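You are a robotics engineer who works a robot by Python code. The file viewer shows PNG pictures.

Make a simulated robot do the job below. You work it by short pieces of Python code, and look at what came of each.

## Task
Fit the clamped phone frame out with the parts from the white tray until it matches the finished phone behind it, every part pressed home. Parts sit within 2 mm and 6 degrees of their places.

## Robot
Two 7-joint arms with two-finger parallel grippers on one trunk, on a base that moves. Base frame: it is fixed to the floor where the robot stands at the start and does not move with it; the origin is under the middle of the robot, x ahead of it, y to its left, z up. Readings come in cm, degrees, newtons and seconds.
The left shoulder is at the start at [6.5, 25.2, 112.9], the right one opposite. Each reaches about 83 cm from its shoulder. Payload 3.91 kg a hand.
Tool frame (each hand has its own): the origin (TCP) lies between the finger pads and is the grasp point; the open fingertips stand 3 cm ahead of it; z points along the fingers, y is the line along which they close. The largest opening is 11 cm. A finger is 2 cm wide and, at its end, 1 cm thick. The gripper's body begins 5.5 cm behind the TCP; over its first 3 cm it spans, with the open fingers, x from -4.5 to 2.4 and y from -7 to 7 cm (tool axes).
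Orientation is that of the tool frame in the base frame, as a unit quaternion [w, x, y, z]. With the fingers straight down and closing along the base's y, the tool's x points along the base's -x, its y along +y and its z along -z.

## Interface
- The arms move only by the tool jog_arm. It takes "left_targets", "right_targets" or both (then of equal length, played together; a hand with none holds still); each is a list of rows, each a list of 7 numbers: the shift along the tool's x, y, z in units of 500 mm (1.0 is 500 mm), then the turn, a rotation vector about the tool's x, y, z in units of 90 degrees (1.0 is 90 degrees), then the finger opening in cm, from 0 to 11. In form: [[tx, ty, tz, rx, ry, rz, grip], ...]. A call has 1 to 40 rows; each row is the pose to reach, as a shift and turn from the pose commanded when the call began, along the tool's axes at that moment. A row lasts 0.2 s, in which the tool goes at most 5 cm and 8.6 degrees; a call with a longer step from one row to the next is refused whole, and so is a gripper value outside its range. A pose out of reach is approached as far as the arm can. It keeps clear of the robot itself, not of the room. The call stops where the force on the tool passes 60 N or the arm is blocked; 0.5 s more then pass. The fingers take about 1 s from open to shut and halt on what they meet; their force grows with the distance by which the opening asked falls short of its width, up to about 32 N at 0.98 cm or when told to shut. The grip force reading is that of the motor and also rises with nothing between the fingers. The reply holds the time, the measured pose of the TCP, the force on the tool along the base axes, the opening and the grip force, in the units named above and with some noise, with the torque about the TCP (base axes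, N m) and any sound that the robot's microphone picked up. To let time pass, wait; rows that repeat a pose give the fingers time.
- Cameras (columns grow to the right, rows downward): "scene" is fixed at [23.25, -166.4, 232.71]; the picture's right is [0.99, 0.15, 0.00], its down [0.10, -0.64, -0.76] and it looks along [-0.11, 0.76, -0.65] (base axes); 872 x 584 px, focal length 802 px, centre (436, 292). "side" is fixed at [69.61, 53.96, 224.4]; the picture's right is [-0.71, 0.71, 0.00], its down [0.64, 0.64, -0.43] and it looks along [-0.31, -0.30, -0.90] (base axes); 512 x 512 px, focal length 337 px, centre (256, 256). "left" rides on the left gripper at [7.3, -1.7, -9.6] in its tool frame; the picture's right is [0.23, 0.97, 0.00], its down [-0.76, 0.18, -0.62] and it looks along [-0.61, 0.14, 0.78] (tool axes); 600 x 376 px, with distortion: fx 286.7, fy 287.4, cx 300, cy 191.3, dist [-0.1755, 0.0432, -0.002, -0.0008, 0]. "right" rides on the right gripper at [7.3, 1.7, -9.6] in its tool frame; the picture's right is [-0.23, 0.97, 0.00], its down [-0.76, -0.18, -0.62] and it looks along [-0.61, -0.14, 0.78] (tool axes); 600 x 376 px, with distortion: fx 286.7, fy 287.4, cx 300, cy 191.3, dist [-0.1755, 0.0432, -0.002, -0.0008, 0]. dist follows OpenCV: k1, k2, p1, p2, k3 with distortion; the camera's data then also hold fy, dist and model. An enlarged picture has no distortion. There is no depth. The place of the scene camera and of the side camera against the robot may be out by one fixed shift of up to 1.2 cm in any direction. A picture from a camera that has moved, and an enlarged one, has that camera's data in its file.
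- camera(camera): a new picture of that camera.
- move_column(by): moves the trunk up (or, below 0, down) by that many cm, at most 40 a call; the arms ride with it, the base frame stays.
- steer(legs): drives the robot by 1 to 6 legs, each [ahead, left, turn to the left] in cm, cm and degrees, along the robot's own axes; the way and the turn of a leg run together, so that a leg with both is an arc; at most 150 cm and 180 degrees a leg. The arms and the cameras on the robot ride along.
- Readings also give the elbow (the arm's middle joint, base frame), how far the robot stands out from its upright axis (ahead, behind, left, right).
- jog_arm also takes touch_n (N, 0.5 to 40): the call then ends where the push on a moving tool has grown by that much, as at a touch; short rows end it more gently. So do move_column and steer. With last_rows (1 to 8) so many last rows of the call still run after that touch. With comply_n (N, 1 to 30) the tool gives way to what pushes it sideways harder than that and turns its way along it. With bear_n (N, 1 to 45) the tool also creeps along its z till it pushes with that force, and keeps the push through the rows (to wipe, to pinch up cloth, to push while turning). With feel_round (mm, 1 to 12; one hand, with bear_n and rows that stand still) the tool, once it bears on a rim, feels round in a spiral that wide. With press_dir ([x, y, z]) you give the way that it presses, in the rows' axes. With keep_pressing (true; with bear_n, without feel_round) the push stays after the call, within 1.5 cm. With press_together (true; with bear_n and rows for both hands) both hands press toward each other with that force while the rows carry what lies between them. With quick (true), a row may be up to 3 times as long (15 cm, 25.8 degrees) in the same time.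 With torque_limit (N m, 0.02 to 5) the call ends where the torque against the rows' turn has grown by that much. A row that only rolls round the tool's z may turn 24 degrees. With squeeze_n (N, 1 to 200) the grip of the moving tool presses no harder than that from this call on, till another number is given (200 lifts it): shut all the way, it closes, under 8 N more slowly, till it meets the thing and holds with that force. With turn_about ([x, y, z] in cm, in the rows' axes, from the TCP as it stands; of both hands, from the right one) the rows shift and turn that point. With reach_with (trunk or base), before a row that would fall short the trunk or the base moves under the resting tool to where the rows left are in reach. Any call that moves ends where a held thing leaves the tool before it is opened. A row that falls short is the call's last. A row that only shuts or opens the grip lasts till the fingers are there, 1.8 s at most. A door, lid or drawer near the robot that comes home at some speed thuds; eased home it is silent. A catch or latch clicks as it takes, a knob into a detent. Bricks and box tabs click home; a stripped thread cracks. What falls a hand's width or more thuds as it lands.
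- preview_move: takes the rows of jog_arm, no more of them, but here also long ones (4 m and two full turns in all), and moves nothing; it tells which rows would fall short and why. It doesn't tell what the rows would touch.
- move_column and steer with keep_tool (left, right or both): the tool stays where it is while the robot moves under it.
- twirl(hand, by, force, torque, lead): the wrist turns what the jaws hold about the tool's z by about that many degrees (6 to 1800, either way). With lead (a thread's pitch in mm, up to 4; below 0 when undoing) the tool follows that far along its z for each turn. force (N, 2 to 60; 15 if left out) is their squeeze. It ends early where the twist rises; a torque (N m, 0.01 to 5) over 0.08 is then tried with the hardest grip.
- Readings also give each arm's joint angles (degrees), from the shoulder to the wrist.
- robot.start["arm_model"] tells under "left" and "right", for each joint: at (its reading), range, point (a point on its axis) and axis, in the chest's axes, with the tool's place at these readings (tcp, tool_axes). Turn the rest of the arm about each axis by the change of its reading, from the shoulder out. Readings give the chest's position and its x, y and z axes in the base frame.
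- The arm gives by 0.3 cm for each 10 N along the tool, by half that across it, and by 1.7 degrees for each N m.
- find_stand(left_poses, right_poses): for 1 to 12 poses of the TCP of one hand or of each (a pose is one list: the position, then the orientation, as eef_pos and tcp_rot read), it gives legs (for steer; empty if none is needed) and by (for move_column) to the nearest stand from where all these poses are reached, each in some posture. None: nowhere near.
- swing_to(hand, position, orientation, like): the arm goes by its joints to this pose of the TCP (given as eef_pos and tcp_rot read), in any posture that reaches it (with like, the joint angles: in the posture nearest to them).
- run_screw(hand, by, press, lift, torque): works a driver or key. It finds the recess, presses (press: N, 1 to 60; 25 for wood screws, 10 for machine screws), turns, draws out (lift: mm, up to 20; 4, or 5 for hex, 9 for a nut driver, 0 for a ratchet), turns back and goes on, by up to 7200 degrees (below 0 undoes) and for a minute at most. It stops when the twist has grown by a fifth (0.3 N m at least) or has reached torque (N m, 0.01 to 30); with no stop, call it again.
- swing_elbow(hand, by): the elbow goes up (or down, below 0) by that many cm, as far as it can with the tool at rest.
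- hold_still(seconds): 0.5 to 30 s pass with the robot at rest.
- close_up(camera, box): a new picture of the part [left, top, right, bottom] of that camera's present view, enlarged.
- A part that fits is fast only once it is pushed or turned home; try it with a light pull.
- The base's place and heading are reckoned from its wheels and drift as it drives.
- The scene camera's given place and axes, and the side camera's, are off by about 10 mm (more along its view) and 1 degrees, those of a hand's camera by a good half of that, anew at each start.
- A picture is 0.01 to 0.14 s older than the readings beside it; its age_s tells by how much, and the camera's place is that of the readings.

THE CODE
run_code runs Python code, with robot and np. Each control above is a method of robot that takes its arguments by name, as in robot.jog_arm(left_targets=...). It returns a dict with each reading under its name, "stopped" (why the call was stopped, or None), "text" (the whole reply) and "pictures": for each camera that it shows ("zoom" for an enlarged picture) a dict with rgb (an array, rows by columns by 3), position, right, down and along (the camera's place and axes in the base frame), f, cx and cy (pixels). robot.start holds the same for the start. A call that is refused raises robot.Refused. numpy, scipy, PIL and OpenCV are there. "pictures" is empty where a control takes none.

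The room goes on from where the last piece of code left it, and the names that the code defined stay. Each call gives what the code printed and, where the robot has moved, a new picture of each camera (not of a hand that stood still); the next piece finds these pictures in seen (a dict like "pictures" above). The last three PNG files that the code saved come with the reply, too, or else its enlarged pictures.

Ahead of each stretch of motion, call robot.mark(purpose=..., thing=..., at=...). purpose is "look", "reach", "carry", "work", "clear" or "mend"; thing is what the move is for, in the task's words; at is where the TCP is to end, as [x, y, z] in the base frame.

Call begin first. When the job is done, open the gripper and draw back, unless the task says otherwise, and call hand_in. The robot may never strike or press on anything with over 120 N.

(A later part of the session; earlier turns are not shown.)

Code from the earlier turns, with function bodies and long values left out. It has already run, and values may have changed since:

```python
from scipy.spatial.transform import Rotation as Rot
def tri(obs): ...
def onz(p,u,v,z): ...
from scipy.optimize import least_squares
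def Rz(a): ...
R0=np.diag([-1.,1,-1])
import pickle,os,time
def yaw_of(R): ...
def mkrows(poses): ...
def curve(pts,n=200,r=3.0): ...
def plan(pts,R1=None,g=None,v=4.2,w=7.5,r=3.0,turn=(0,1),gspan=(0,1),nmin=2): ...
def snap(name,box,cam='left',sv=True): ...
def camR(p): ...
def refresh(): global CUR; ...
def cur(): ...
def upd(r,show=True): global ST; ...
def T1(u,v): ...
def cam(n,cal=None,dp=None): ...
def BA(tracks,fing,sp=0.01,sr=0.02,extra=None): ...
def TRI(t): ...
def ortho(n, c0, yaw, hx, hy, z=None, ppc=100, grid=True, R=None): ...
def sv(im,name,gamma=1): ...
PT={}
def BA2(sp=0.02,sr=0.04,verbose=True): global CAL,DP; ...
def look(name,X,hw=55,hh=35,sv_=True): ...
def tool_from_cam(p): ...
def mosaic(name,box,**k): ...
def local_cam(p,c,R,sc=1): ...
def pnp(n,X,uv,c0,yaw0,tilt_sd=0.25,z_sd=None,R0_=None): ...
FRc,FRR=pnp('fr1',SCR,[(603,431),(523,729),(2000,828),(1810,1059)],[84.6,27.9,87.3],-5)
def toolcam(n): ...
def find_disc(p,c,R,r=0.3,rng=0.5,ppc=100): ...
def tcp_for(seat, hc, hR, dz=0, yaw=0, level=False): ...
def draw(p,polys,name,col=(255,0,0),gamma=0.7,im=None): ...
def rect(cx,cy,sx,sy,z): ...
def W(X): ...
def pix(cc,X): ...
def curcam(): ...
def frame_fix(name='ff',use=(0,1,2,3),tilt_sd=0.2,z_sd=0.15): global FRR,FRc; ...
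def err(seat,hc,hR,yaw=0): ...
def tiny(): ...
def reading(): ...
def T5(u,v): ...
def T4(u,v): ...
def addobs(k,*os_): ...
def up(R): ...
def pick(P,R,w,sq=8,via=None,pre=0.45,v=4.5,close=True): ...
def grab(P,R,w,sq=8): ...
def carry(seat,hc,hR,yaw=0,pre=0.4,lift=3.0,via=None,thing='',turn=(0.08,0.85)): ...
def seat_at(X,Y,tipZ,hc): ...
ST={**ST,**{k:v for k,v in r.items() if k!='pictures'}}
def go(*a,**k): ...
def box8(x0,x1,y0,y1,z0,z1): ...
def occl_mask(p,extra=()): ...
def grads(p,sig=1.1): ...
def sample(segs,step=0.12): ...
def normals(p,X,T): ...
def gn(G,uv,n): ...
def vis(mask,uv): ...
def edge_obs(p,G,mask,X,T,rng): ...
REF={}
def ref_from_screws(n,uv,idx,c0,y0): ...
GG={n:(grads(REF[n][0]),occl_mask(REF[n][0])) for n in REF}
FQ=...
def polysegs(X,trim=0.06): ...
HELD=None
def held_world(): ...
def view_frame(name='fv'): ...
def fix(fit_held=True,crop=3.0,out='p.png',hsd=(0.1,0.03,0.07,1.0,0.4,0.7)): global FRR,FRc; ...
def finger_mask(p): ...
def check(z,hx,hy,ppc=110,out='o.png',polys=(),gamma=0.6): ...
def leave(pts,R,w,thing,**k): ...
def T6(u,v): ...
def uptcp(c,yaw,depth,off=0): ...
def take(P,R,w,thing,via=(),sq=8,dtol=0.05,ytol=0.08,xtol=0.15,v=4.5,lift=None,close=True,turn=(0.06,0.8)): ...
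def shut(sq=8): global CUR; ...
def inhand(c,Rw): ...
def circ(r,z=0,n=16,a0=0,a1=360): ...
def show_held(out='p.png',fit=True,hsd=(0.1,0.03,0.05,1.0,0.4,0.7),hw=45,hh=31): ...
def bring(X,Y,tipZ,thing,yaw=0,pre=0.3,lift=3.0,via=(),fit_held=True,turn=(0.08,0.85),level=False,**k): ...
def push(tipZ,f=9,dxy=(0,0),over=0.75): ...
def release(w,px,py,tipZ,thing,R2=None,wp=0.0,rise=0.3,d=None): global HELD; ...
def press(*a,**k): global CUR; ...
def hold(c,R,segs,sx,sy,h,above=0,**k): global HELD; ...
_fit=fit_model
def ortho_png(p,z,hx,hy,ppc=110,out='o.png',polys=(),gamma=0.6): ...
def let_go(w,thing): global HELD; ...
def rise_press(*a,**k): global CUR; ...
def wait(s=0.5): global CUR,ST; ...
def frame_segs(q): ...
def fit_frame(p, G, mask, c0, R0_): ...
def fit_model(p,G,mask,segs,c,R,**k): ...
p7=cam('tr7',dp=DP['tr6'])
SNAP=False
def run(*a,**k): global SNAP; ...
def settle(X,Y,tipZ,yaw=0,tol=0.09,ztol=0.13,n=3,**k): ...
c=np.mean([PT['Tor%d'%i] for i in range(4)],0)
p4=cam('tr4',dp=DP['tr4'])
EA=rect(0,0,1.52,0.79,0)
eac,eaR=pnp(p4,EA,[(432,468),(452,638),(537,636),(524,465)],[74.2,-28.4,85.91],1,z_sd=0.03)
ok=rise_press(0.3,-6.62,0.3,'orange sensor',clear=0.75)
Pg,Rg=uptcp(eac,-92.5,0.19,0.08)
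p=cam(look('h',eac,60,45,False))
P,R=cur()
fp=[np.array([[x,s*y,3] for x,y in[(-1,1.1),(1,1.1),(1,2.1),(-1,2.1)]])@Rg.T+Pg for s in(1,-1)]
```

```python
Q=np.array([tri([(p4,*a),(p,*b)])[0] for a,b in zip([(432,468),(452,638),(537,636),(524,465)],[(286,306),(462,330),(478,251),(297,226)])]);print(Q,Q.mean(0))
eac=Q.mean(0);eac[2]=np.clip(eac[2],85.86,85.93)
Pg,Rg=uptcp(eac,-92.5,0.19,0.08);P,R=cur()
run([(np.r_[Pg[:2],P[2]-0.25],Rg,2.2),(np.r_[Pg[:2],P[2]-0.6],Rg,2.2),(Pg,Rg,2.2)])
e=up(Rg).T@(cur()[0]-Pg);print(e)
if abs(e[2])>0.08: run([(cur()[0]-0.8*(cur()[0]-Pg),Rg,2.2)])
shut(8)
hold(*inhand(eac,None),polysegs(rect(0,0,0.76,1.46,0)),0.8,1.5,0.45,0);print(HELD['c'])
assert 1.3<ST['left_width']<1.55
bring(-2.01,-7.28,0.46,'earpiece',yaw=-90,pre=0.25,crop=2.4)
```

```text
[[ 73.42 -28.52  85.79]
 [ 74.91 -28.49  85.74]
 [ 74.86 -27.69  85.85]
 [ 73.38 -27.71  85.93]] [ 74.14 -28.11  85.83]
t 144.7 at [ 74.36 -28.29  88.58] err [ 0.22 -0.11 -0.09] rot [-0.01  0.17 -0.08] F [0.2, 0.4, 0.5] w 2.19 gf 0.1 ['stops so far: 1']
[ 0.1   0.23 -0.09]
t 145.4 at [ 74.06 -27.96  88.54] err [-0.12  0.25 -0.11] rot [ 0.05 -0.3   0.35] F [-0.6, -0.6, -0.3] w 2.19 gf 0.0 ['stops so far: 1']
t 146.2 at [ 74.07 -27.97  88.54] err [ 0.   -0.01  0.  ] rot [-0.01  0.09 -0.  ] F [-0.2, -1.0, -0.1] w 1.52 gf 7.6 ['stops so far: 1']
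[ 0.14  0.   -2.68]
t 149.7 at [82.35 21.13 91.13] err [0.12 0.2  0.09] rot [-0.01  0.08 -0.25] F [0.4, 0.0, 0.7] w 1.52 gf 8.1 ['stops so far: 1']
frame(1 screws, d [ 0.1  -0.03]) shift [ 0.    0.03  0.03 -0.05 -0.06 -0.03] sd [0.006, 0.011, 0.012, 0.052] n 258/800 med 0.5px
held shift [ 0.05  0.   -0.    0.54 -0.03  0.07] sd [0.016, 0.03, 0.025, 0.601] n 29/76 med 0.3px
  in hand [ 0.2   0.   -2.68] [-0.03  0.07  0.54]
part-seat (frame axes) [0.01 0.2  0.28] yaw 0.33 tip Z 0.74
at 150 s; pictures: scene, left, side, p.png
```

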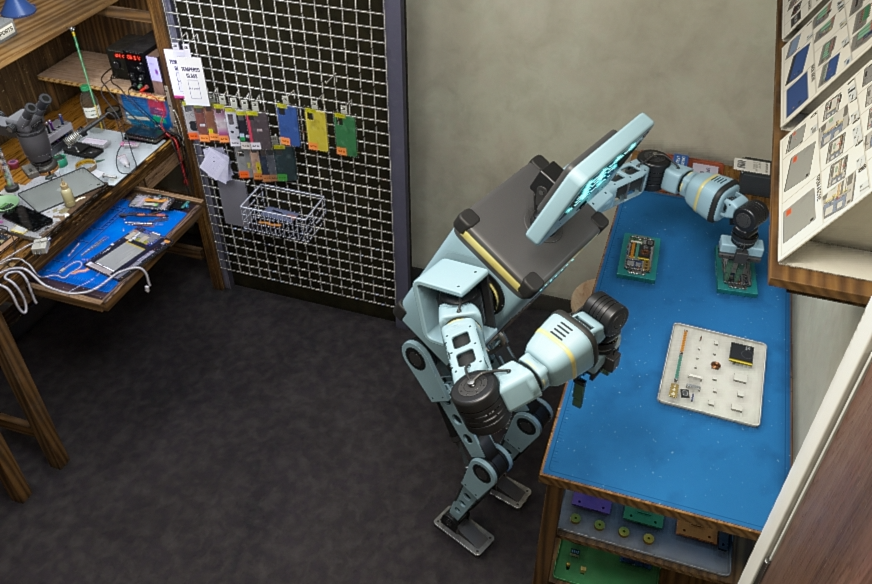

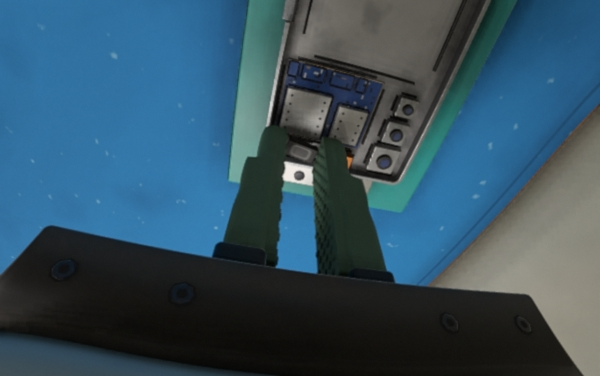

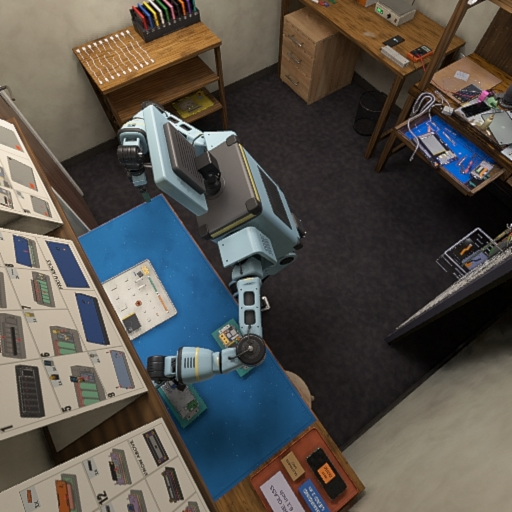

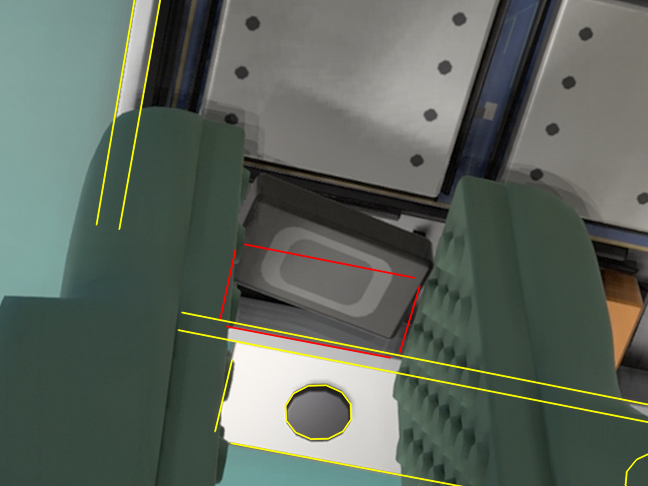

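```python
p=cam(look('h',held_world()[0],48,31,False));P,R=cur();pt=local_cam(p,P,up(R))
im=ortho(pt,[0,0,-2.68],0,(-1.2,1.2),(-1.3,1.3),ppc=280,R=np.eye(3));sv(im,'o.png',0.5)
im=ortho(p4,eac,1.3-90,(-1.2,1.2),(-1.3,1.3),ppc=200);sv(im,'o2.png',0.5)
```

```text
at 150 s; pictures: o.png, o2.png
```

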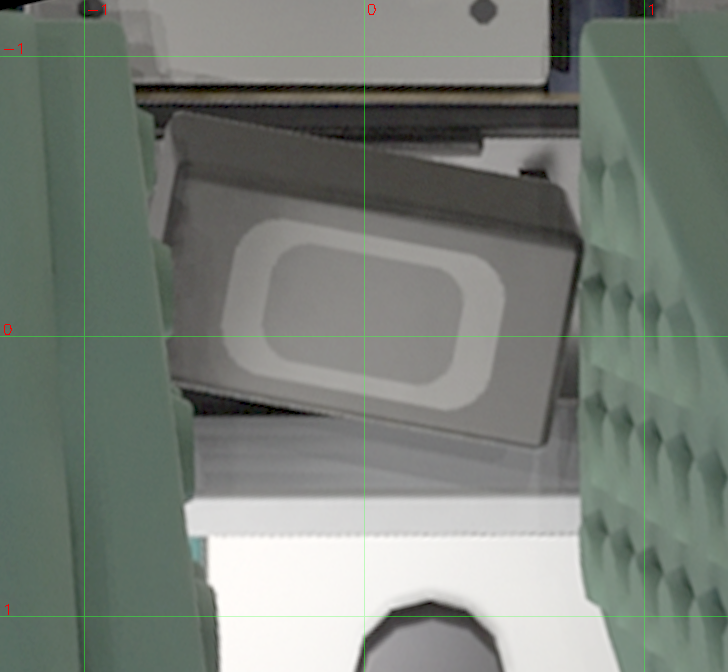

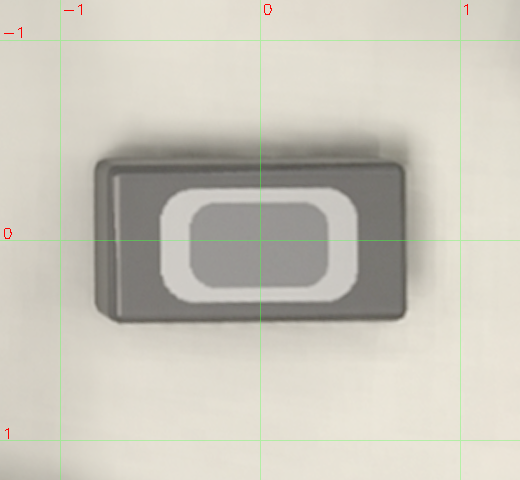

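```python
HELD['c']=HELD['c0']=np.array([-0.075,0,-2.68]);HELD['R']=HELD['R0']=Rz(-10.2)
P,R=cur();P1,R1=tcp_for(seat_at(-2.01,-7.28,0.47,HELD['c']),HELD['c'],HELD['R'],0,-90)
robot.mark(purpose='carry',thing='earpiece',at=list(P1))
run([((P+P1)/2+[0,0,0.08],Rz(5.1)@R if yaw_of(R1)>yaw_of(R) else Rz(-5.1)@R,0),(P1+[0,0,0.1],R1,0),(P1,R1,0)]);fix(True,crop=2.2)
ok=settle(-2.01,-7.28,0.46,yaw=-90,tol=0.08,crop=2.2);assert ok
let_go(2.05,'earpiece')
check(0.22,(-3.8,-0.3),(-8.5,-5.5),ppc=120,polys=[rect(-2.01,-7.28,1.46,.76,0)]);
```

```text
t 150.6 at [82.41 20.57 90.86] err [ 0.11 -0.09 -0.  ] rot [0.19 0.04 0.12] F [-0.4, 0.4, 0.0] w 1.52 gf 7.8 ['stops so far: 1']
frame(0 screws, d [0. 0.]) shift [ 0.05  0.04 -0.04  0.08  0.02  0.03] sd [0.006, 0.011, 0.014, 0.064] n 258/800 med 0.7px
held shift [ 0.   -0.03 -0.01  0.19  0.01  0.33] sd [0.015, 0.008, 0.024, 0.66] n 61/76 med 1.2px
  in hand [-0.07 -0.03 -2.69] [ -0.05   0.33 -10.01]
part-seat (frame axes) [ 0.13 -0.11  0.09] yaw 0.17 tip Z 0.55
t 151.1 at [82.38 20.55 90.74] err [ 0.08 -0.12 -0.02] rot [ 0.02  0.04 -0.13] F [-0.4, 0.2, 0.4] w 1.52 gf 7.6 ['stops so far: 1']
frame(0 screws, d [0. 0.]) shift [ 0.01  0.05 -0.01  0.14  0.06 -0.15] sd [0.007, 0.012, 0.013, 0.064] n 237/800 med 0.8px
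part-seat (frame axes) [ 0.14 -0.13 -0.04] yaw -0.02 tip Z 0.42
t 151.7 at [82.31 20.64 90.76] err [ 0.02 -0.01  0.02] rot [ 0.01 -0.03 -0.03] F [0.5, -0.3, 0.4] w 1.52 gf 7.9 ['stops so far: 1']
frame(0 screws, d [0. 0.]) shift [ 0.14  0.01 -0.02 -0.06 -0.02 -0.03] sd [0.006, 0.011, 0.013, 0.058] n 262/800 med 0.7px
part-seat (frame axes) [-0.05 -0.02 -0.03] yaw 0.15 tip Z 0.43
t 152.3 at [82.31 20.64 90.76] err [ 0. -0.  0.] rot [-0. -0. -0.] F [-0.7, -0.1, -0.4] w 2.01 gf 0.0 ['stops so far: 1']
frame(1 screws, d [0.13 0.02]) shift [ 0.01 -0.02 -0.01 -0.01  0.04 -0.02] sd [0.006, 0.013, 0.015, 0.057] n 280/800 med 0.8px
at 152 s; pictures: scene, left, side, o.png
```

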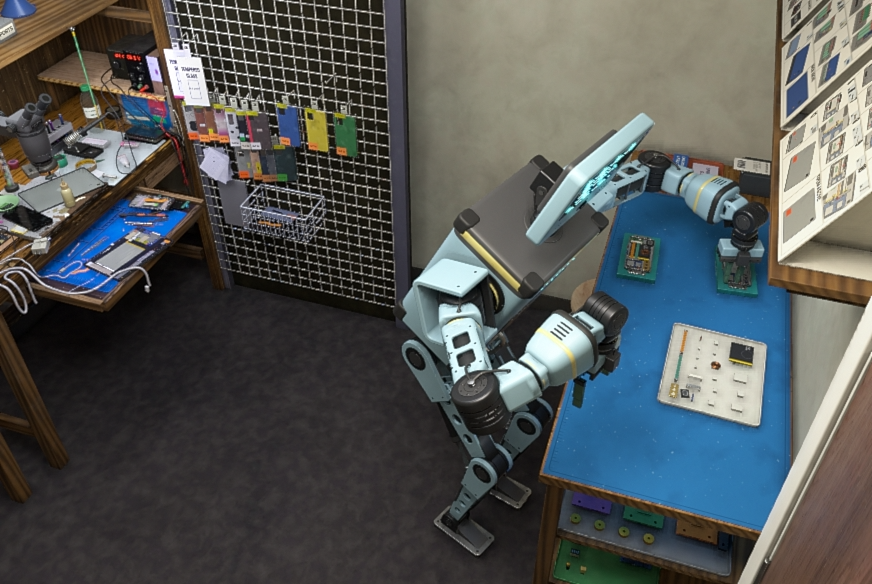

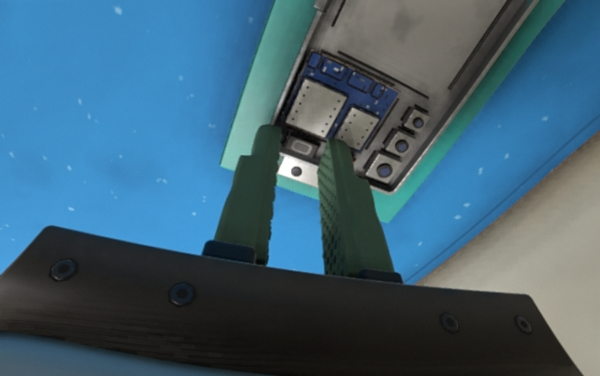

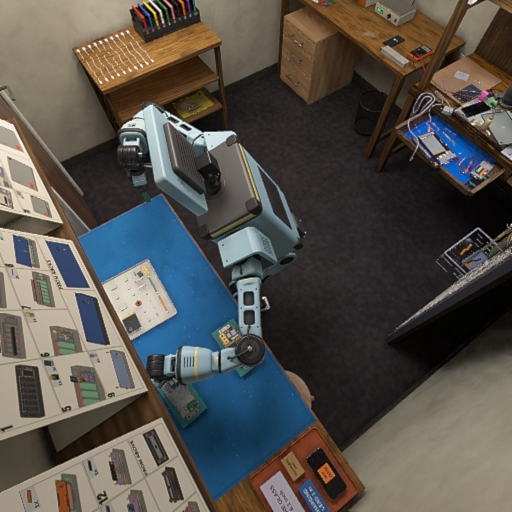

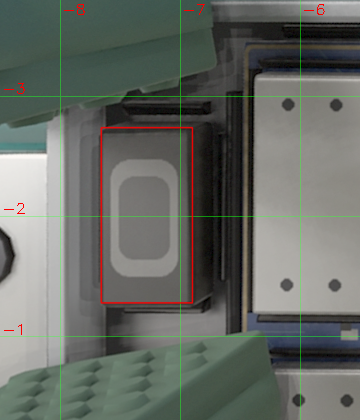

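```python
Ry=lambda a: Rot.from_euler('y',a,degrees=True).as_matrix()
P,R=cur();Rt=Rz(yaw_of(R))@Ry(8)@R0
ok=rise_press(-2.15,-6.33,0.36,'earpiece',R2=Rt,clear=0.85);assert ok
c=(PT['Tbat_y1']+PT['Tbatfar'])/2;d=PT['Tbat_y4']+PT['Tbat_y3']-PT['Tbat_y1']-PT['Tbat_y2'];yb=np.degrees(np.arctan2(d[1],d[0]));print(c,yb)
take(*uptcp(c,yb,0.23,-0.65),8.0,'battery',lift=3.2,via=[c+[0.5,6,6.5]],dtol=0.1,ytol=0.2,xtol=0.25,sq=12)
BT=rect(0,0,5.74,7.15,0)
hold(*inhand(c,None),polysegs(BT)+[((-2.8,-3.03,0),(2.8,-3.03,0))],5.8,7.2,0.46,0,ytol=0.6);print(HELD['c'])
assert 6.9<ST['left_width']<7.3
bring(0,1.0,0.17,'battery',pre=0.45,crop=4.6)
```

```text
t 155.7 at [82.24 21.24 90.69] err [-0.08 -0.03  0.97] rot [-0.75 -0.27  0.08] F [-1.2, -0.4, 3.2] w 0.0 gf 24.2 ['heard: snap', 'stops so far: 1', 'stopped in row 11 (left hand): the force on the tool changed']
  tip at [-2.2  -6.4   0.38] SNAP
[81.35 -7.73 86.61] -12.75807760851926
t 159.4 at [80.76 -7.44 89.31] err [ 0.05  0.14 -0.17] rot [0.68 0.11 0.17] F [0.2, 0.0, -0.4] w 7.98 gf 0.0 ['stops so far: 1']
  grasp offset [ 0.02  0.15 -0.07]
t 160.9 at [80.76 -7.44 89.32] err [-0.01  0.    0.01] rot [-0.02 -0.   -0.  ] F [0.6, 0.1, -0.4] w 7.13 gf 9.1 ['stops so far: 1']
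[ 0.65  0.   -2.7 ]
t 164.5 at [84.4  28.57 90.84] err [-0.06 -0.27 -0.12] rot [-0.03  0.14 -0.09] F [-0.8, -0.4, -0.2] w 7.13 gf 9.3 ['stops so far: 1']
frame(3 screws, d [ 0.01 -0.07]) shift [-0.04  0.02  0.07 -0.03 -0.21 -0.01] sd [0.002, 0.006, 0.003, 0.03] n 512/800 med 0.6px
held shift [ 0.09 -0.02  0.04  0.01 -0.1  -0.22] sd [0.009, 0.005, 0.013, 0.107] n 498/615 med 0.8px
  in hand [ 0.74 -0.02 -2.66] [-0.1  -0.22  0.01]
part-seat (frame axes) [ 0.21 -0.24  0.25] yaw -0.05 tip Z 0.42
at 165 s; pictures: scene, left, side, p.png
```

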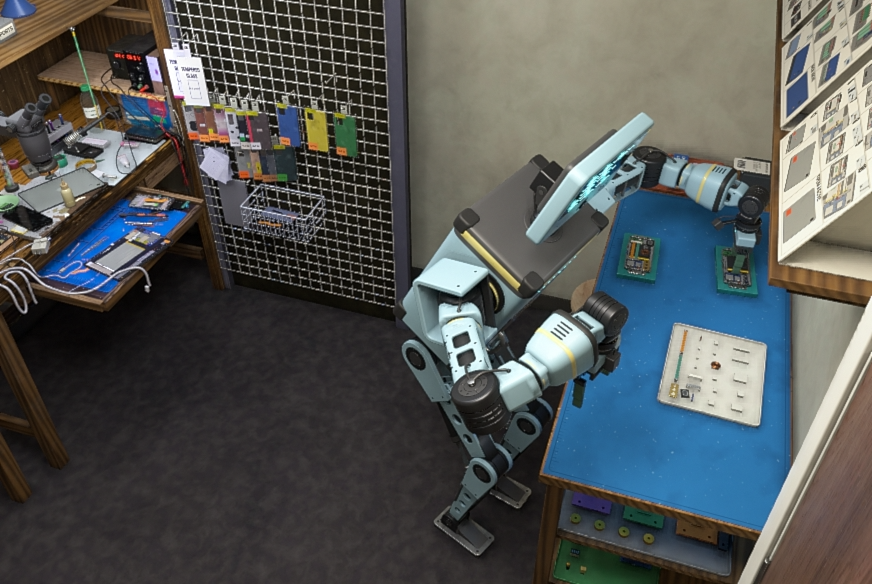

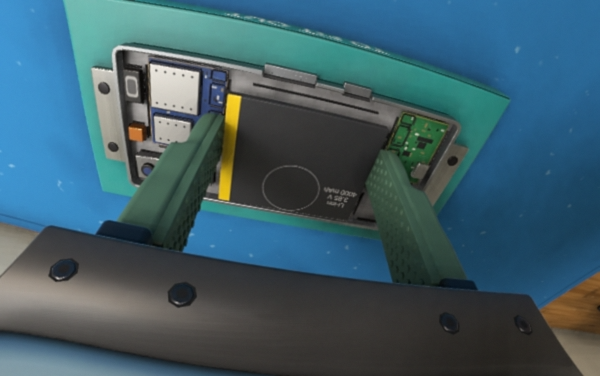

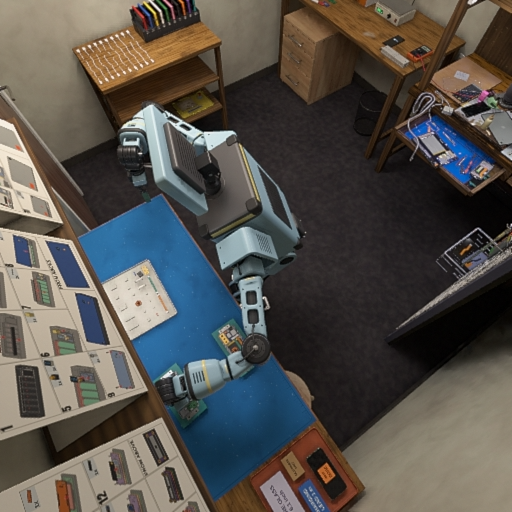

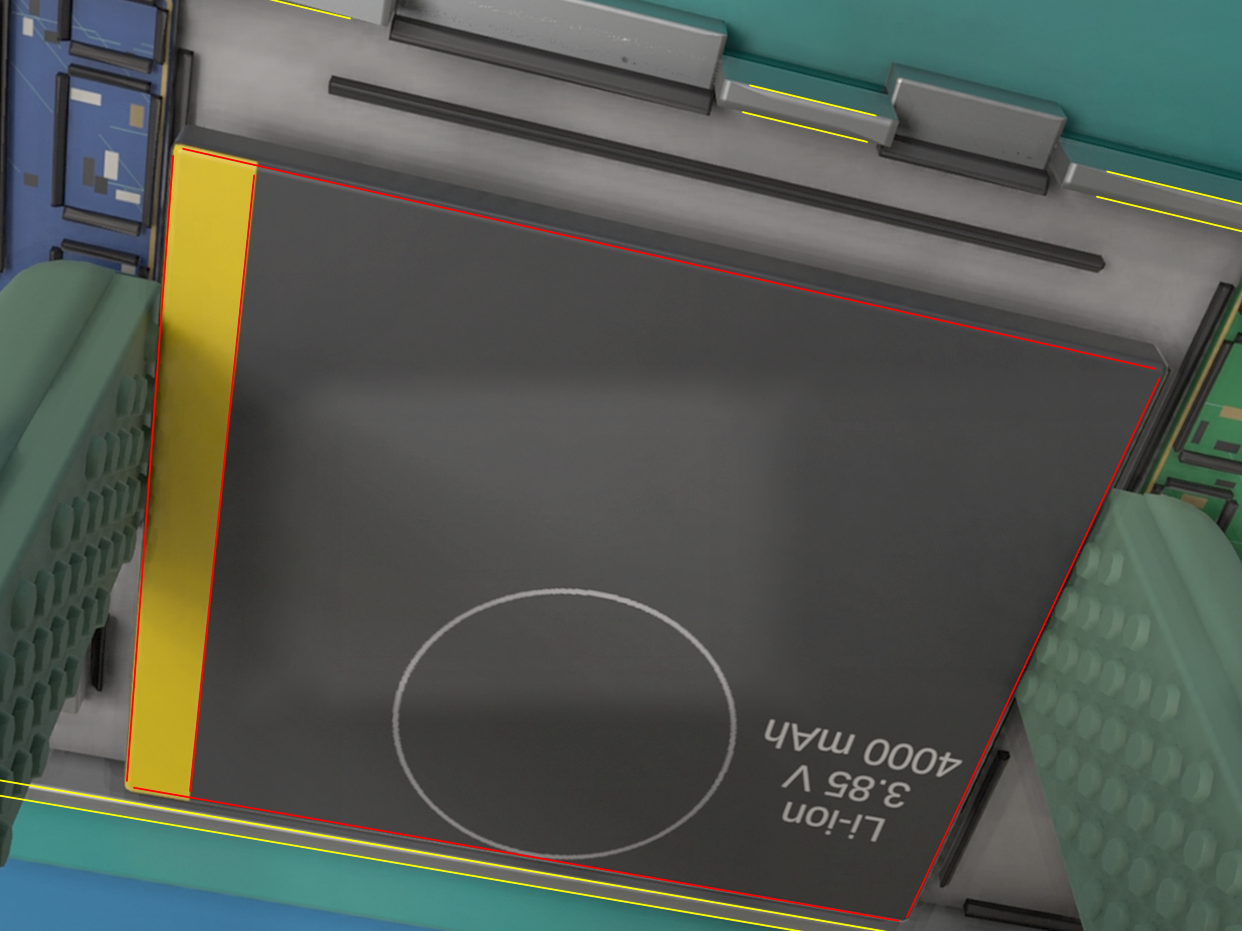

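```python
HELD['c'][1]=-0.01
ok=settle(0,1.0,0.17,tol=0.08,crop=2.2);assert ok
let_go(7.65,'battery')
check(0.25,(-3.8,3.8),(-3.6,5.6),ppc=80,polys=[rect(0,1,5.78,7.18,0)]);
```

```text
part-seat (frame axes) [ 0.21 -0.24  0.25] yaw -0.05 tip Z 0.42
t 165.1 at [84.15 28.84 90.54] err [-0.09  0.06 -0.04] rot [0.   0.02 0.01] F [0.6, -0.1, -0.2] w 7.13 gf 9.6 ['stops so far: 1']
frame(3 screws, d [ 0.07 -0.04]) shift [-0.03  0.02  0.05 -0.03 -0.21 -0.06] sd [0.002, 0.006, 0.003, 0.032] n 558/800 med 0.7px
part-seat (frame axes) [-0.13 -0.01 -0.02] yaw -0.05 tip Z 0.15
t 166.3 at [84.3  28.82 90.56] err [ 0.07 -0.04  0.02] rot [-0.04  0.01 -0.06] F [-0.8, -0.4, -0.2] w 7.13 gf 9.0 ['stops so far: 1']
frame(3 screws, d [ 0.1  -0.11]) shift [0. 0. 0. 0. 0. 0.] sd [0.003, 0.007, 0.004, 0.037] n 504/800 med 1.5px
part-seat (frame axes) [-0.05  0.05  0.04] yaw -0.14 tip Z 0.21
t 166.7 at [84.3  28.81 90.56] err [ 0.01 -0.    0.  ] rot [-0.01 -0.01  0.  ] F [0.0, 0.8, 0.1] w 7.66 gf 0.0 ['stops so far: 1']
frame(3 screws, d [ 0.09 -0.1 ]) shift [0. 0. 0. 0. 0. 0.] sd [0.002, 0.003, 0.003, 0.008] n 553/800 med 1.2px
at 167 s; pictures: scene, left, side, o.png
```

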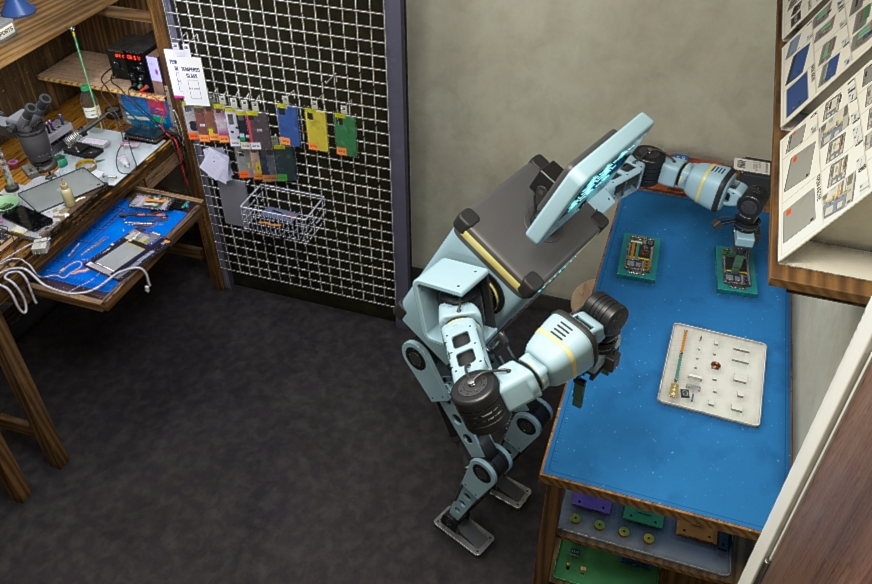

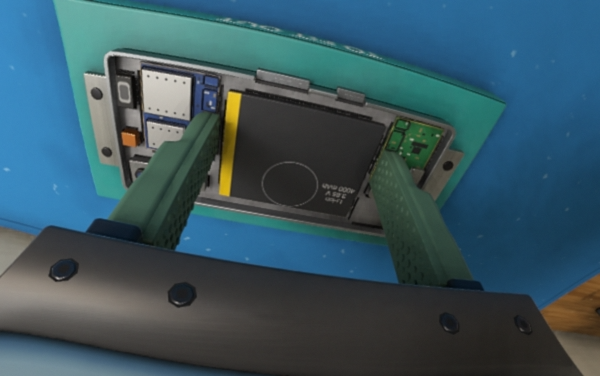

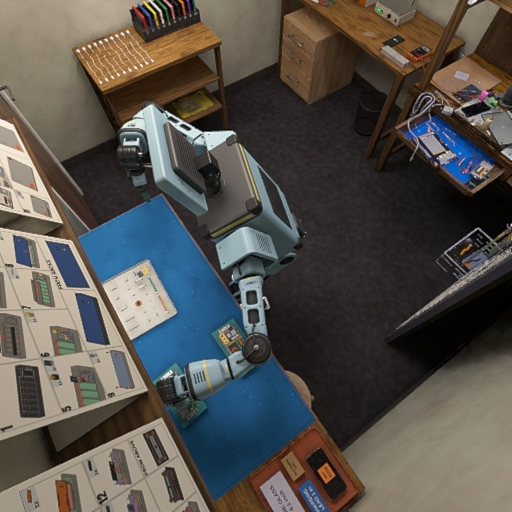

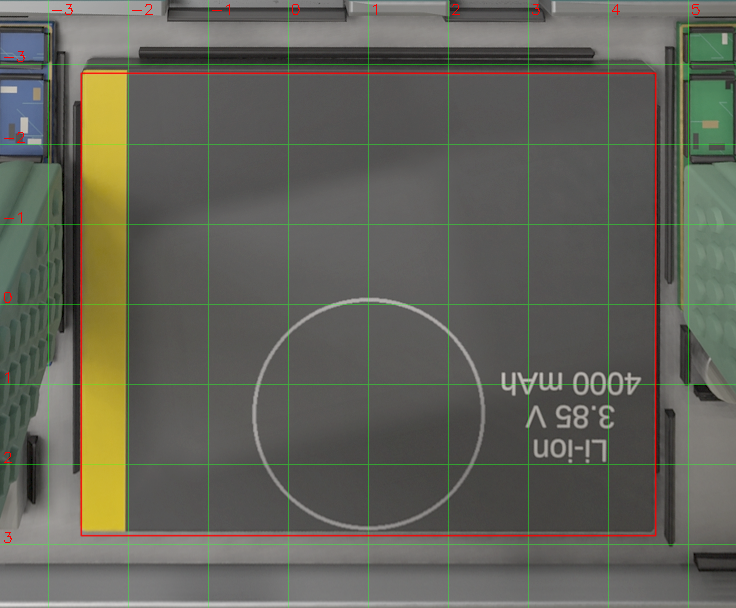

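```python
_ls=least_squares
def least_squares(f,x0,**k): return _ls(f,np.round(np.array(x0,float),6),**k)
ims=[]
for p_,c_,R_,z in [(*REF['fin1'],0.33),(*REF['fin2'],0.33),(*REF['fr1'],-0.1),(cam('fv'),FRc,FRR,-0.1)]:
    print(R_.T@(p_['position']-c_))
    ims.append(ortho(p_,c_,0,(-4.4,-3.1),(-2.2,3.9),z=z,R=R_,ppc=200))
sv(np.vstack(ims),'o.png',0.6)
for nm,(a,b) in {'red':((1400,232),(1455,668)),'blue':((1069,148),(1180,601))}.items(): pass
rq=np.array([onz(p7,u,v,86.66) for u,v in[(586,244),(672,262),(661,281),(575,263)]]);print(rq,rq.mean(0))
```

```text
[-6.02  4.49 19.38]
[-7.41 -7.04 18.75]
[ -4.66 -11.07  20.57]
[-7.52 -0.48 12.09]
[[71.43 -3.48 86.66]
 [71.67 -2.4  86.66]
 [71.94 -2.43 86.66]
 [71.7  -3.52 86.66]] [71.68 -2.96 86.66]
at 167 s; pictures: o.png
```

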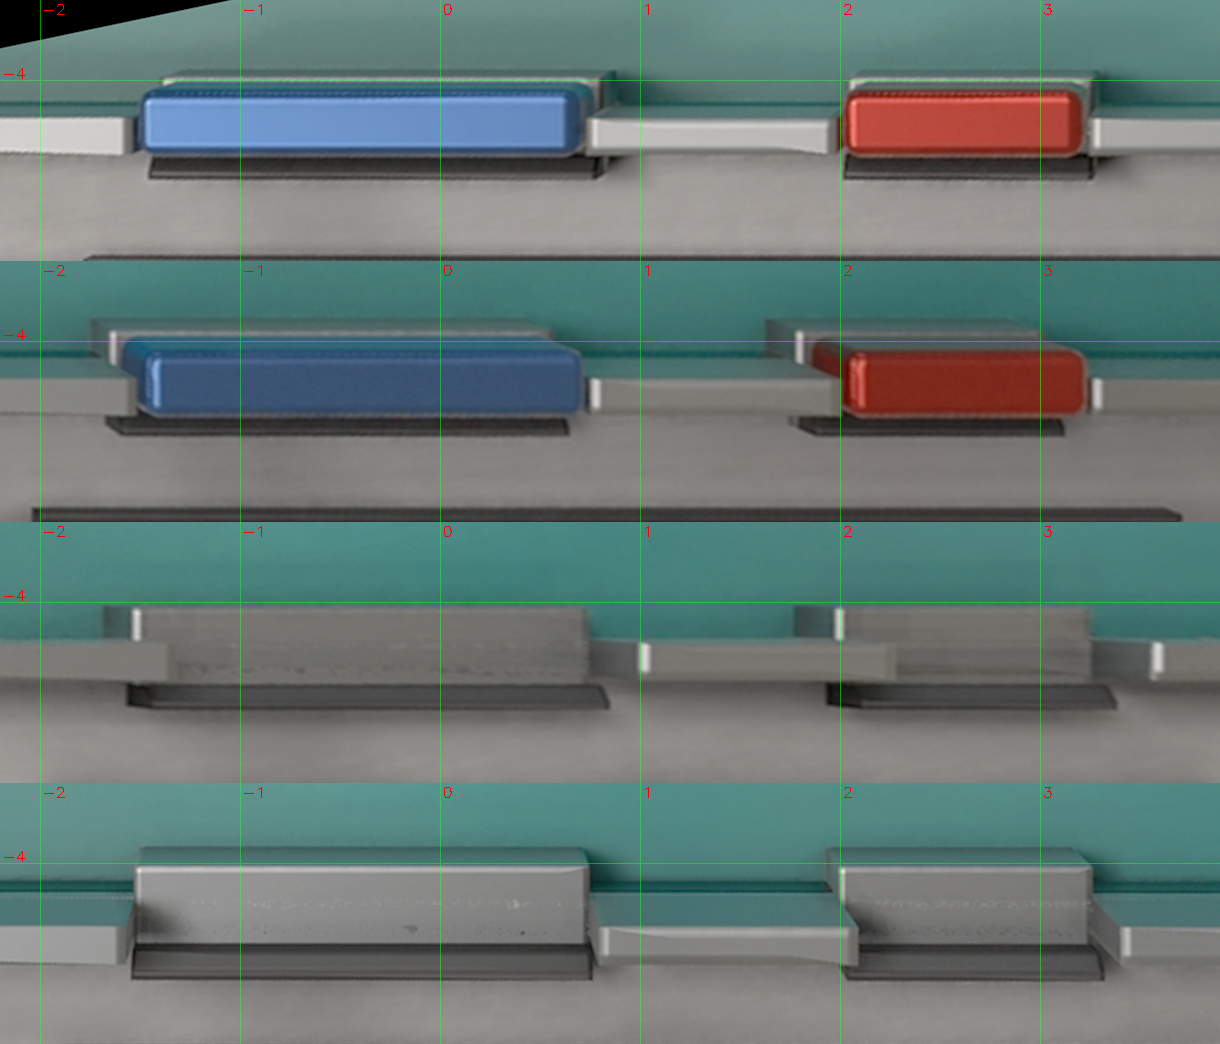

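```python
ok=rise_press(-0.3,1.0,0.25,'battery',clear=0.75);assert ok
c=np.array([71.67,-2.96,86.66])
take(*uptcp(c,-12.7,0.17),1.95,'red button',lift=3.2,via=[c+[2,6,6.5]],dtol=0.06,ytol=0.1,xtol=0.3)
hold(*inhand(c,None),polysegs(rect(0,0,0.3,1.2,0),0.08),0.3,1.2,0.5,0,ytol=2.0,sd=(0.12,0.02,0.025,4.0,0.3,0.5));print(HELD['c'])
assert 1.0<ST['left_width']<1.25
bring(-3.775,2.63,0.78,'red button',pre=0.25,crop=1.8)
```

```text
t 170.0 at [84.77 28.8  90.72] err [0.02 0.09 1.06] rot [ 0.05 -0.11  0.07] F [0.2, -0.4, 2.7] w 0.0 gf 22.4 ['stops so far: 1', 'stopped in row 11 (left hand): the force on the tool changed']
  tip at [-0.29  1.09  0.37] no snap
Traceback (most recent call last):
  File "code85", line 2, in <module>
    ok=rise_press(-0.3,1.0,0.25,'battery',clear=0.75);assert ok
                                                             ^^
AssertionError
at 170 s; pictures: scene, left, side
```

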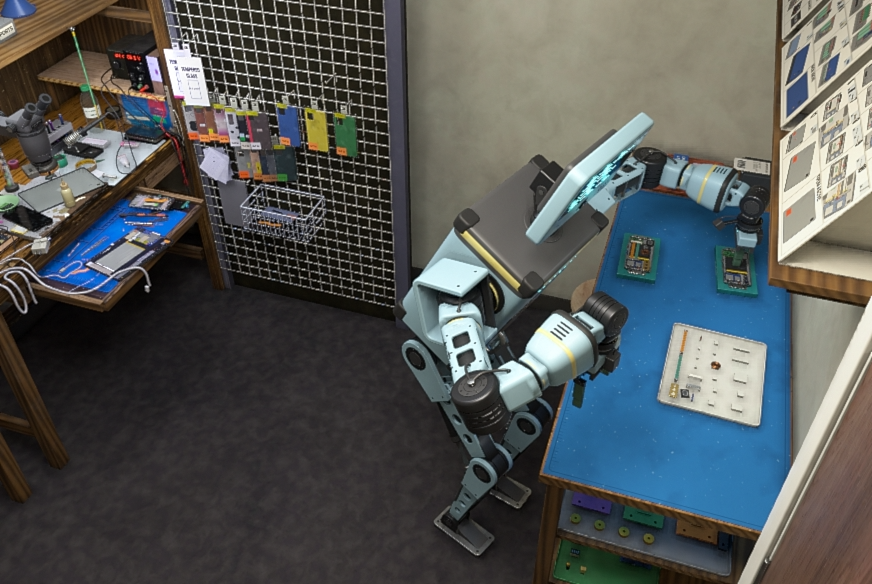

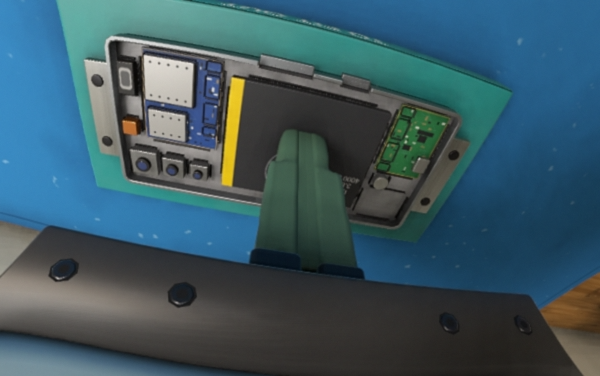

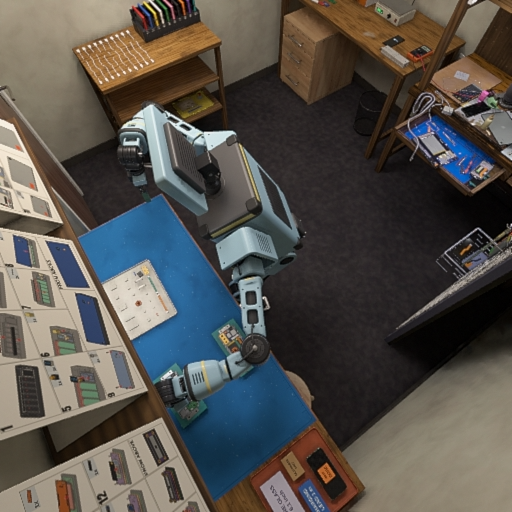

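```python
CUR=reading();p=check(0.25,(-3.8,3.8),(-3.6,5.6),ppc=100,polys=[rect(0,1,5.78,7.18,0)])
P,R=cur();print('tip',FRR.T@(P+3*R[:,2]-FRc))
G=grads(p);c_,R_=_fit(p,G,occl_mask(p),polysegs(BT)+[((-2.8,-3.03,0),(2.8,-3.03,0))],W([0,1,0.25]),FRR,sd=(.2,.2,.2,2,2,2),search=0.1,step=0.05,tag='bat')
print(FRR.T@(c_-FRc),Rot.from_matrix(FRR.T@R_).as_euler('xyz',degrees=True))
for n in('fin1','fin2'):
    p_,c0,R0_=REF[n];c_,R_=_fit(p_,*GG[n],polysegs(BT)+[((-2.8,-3.03,0),(2.8,-3.03,0))],c0+R0_@np.array([0,1,0.25]),R0_,sd=(.2,.2,.2,2,2,2),search=0.04,step=0.05,tag=n);print(R0_.T@(c_-c0))
```

```text
frame(4 screws, d [-0.01  0.  ]) shift [-0.03 -0.    0.05  0.05  0.16 -0.03] sd [0.002, 0.006, 0.002, 0.027] n 632/800 med 0.7px
tip [-0.15  1.01  0.31]
bat shift [-0.03  0.01  0.01 -0.02 -0.2   0.42] sd [0.011, 0.007, 0.016, 0.133] n 468/615 med 0.5px
[-0.04  1.    0.26] [-0.23  0.4  -0.03]
fin1 shift [ 0.01 -0.01  0.04  0.25  0.48 -1.13] sd [0.01, 0.009, 0.037, 0.14] n 544/615 med 0.5px
[0.01 0.99 0.29]
fin2 shift [-0.03 -0.03  0.1  -0.07 -0.38  0.11] sd [0.023, 0.017, 0.054, 0.175] n 505/615 med 0.7px
[-0.03  0.97  0.35]
at 170 s; pictures: o.png
```

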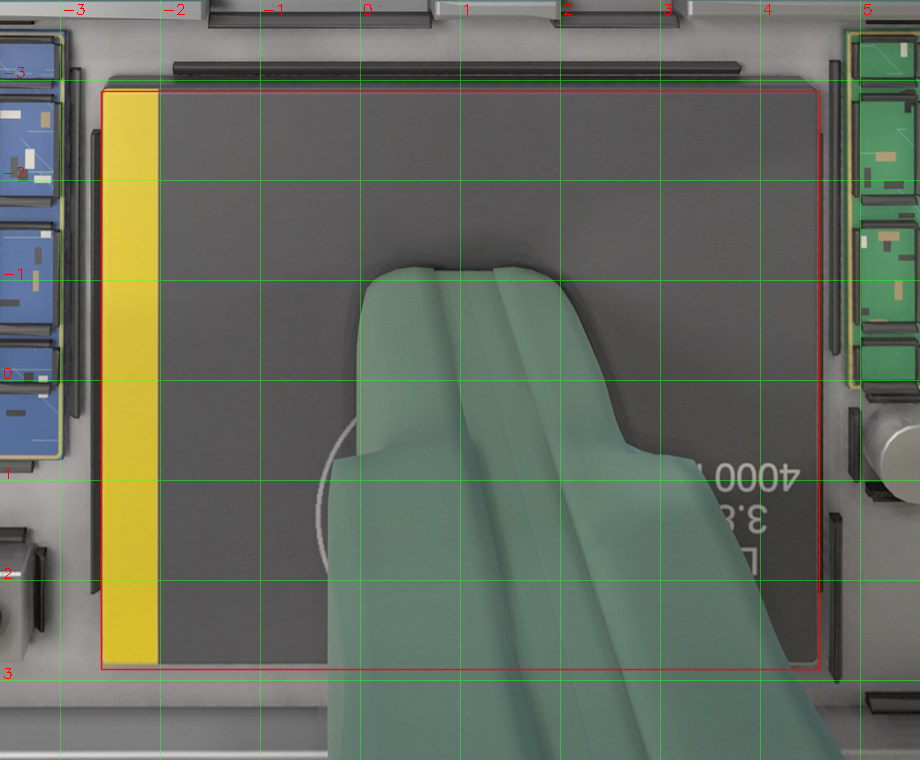

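```python
P,R=cur();robot.mark(purpose='work',thing='battery',at=list(P))
r=run([(P,R,0)]*6,bear_n=16);print(r['text'].split('\n')[-4:],SNAP);tiny()
```

```text
t 171.4 at [84.75 28.78 90.67] err [-0.03 -0.02 -0.04] rot [-0.03 -0.38 -0.01] F [2.5, 0.8, 16.0] w 0.0 gf 22.4 ['stops so far: 1']
['stands out: [46.5, 29.5, 69.0, 56.3]', 'chest position: [21.19, -7.25, 113.65]', 'chest axes: [[0.7678, -0.4425, -0.4633], [0.4998, 0.8662, 0.0009], [0.4009, -0.2323, 0.8862]]', 'stops so far: 1'] False
at 171 s; pictures: scene, side, n.png
```

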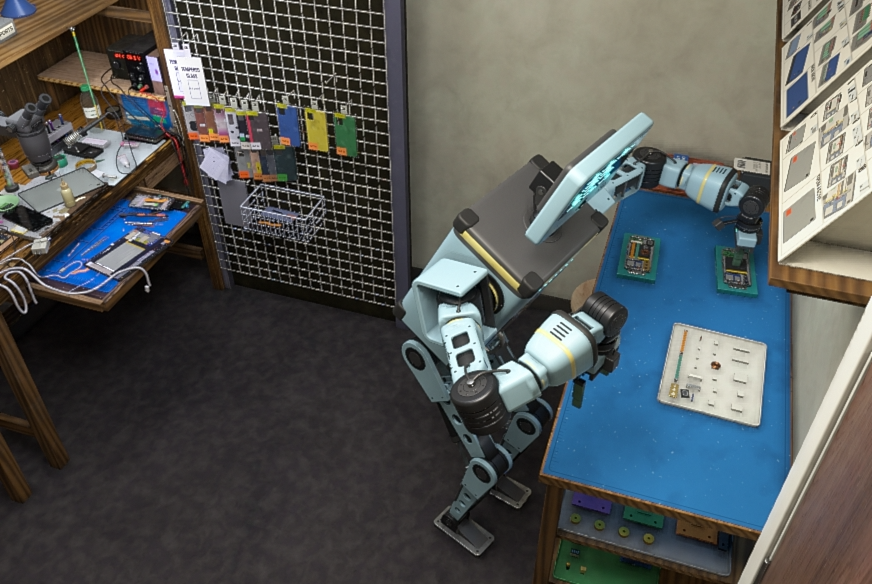

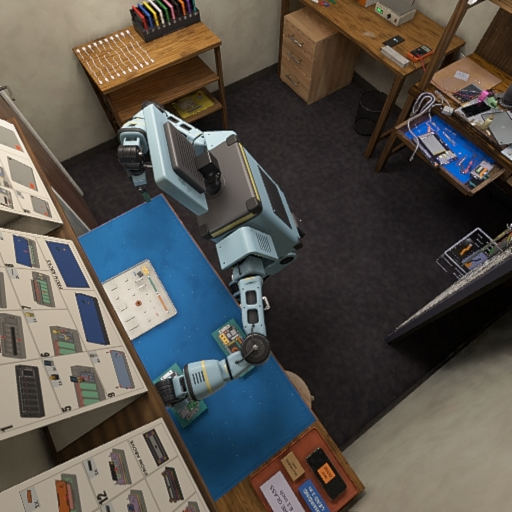

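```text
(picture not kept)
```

```python
p=fix();os.remove('p.png')
def refine_ref(n):
    p_,c0,R0_=REF[n];c_,R_=_fit(p_,*GG[n],frame_segs(FQ),c0,R0_,sd=(0.1,0.1,0.06,0.3,0.15,0.15),search=0.02,tag=n);REF[n]=(p_,c_,R_)
for n in('fin1','fin2'): refine_ref(n)
def cmp_fin(p,z,hx,hy,ppc=150,ns=('fin1','fin2')):
    ims=[ortho(p,FRc,0,hx,hy,z=z,R=FRR,ppc=ppc)]+[ortho(REF[n][0],REF[n][1],0,hx,hy,z=z,R=REF[n][2],ppc=ppc) for n in ns]
    return np.hstack(ims)
a=cmp_fin(p,0.25,(-3.5,-1.5),(-3.2,-0.9),170);b=cmp_fin(p,0.25,(0.3,3.3),(2.6,4.9),170);c=cmp_fin(p,-0.08,(-3.7,-1.5),(5.6,7.9),170)
sv(np.vstack([x[:,:1170] for x in(a,b,c)]),'o.png',0.6)
```

```text
frame(4 screws, d [-0.02 -0.03]) shift [-0.01  0.    0.03 -0.03 -0.05 -0.13] sd [0.002, 0.006, 0.002, 0.026] n 646/800 med 1.0px
fin1 shift [ 0.   -0.    0.01 -0.01  0.01  0.08] sd [0.002, 0.004, 0.007, 0.022] n 672/800 med 0.5px
fin2 shift [-0.   -0.    0.01 -0.02  0.01 -0.06] sd [0.003, 0.003, 0.009, 0.026] n 712/800 med 0.4px
at 171 s; pictures: o.png
```

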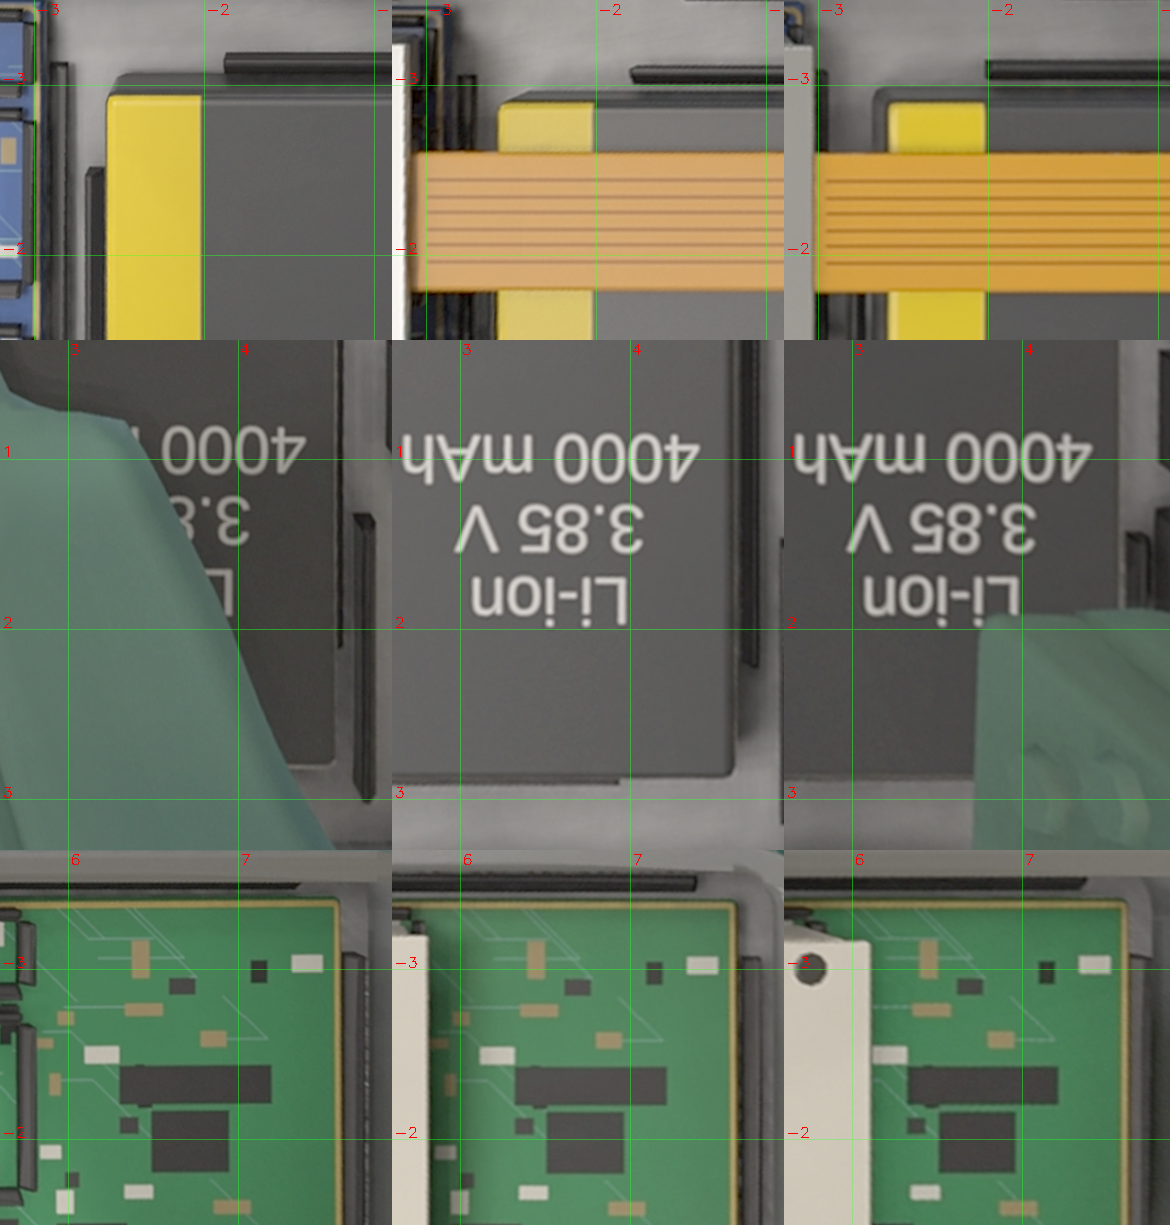

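```python
P,R=cur();print(ST['left_wrist_force'])
robot.mark(purpose='work',thing='battery',at=list(P+FRR@np.array([0.4,0,0])))
r=run([(P,R,0),(P,R,0)]+[(P+FRR@np.array([0.1*i,0,0]),R,0) for i in(1,2,3,4,4,4)],bear_n=5);print(r['text'].split('\n')[-3:])
p=fix();os.remove('p.png');P,R=cur();print('tip',FRR.T@(P+3*R[:,2]-FRc))
a=cmp_fin(p,0.25,(-3.5,-1.5),(-3.2,-0.9),170);b=cmp_fin(p,0.25,(0.3,2.3),(2.6,4.9),170)
sv(np.vstack([x[:,:780] for x in(a,b)]),'o.png',0.6)
```

```text
[2.5, 0.8, 16.0]
t 173.2 at [84.97 28.86 90.62] err [-0.18  0.11 -0.05] rot [ 0.05  0.62 -0.03] F [-4.8, -1.4, 5.5] w 0.0 gf 23.0 ['stops so far: 1']
['chest position: [21.21, -7.22, 113.64]', 'chest axes: [[0.7677, -0.4426, -0.4633], [0.4997, 0.8662, 0.0006], [0.4011, -0.232, 0.8862]]', 'stops so far: 1']
frame(4 screws, d [0.08 0.04]) shift [ 0.02  0.   -0.02 -0.05 -0.07 -0.07] sd [0.002, 0.005, 0.002, 0.025] n 621/800 med 1.1px
tip [-0.11  1.02  0.29]
at 173 s; pictures: scene, side, o.png
```

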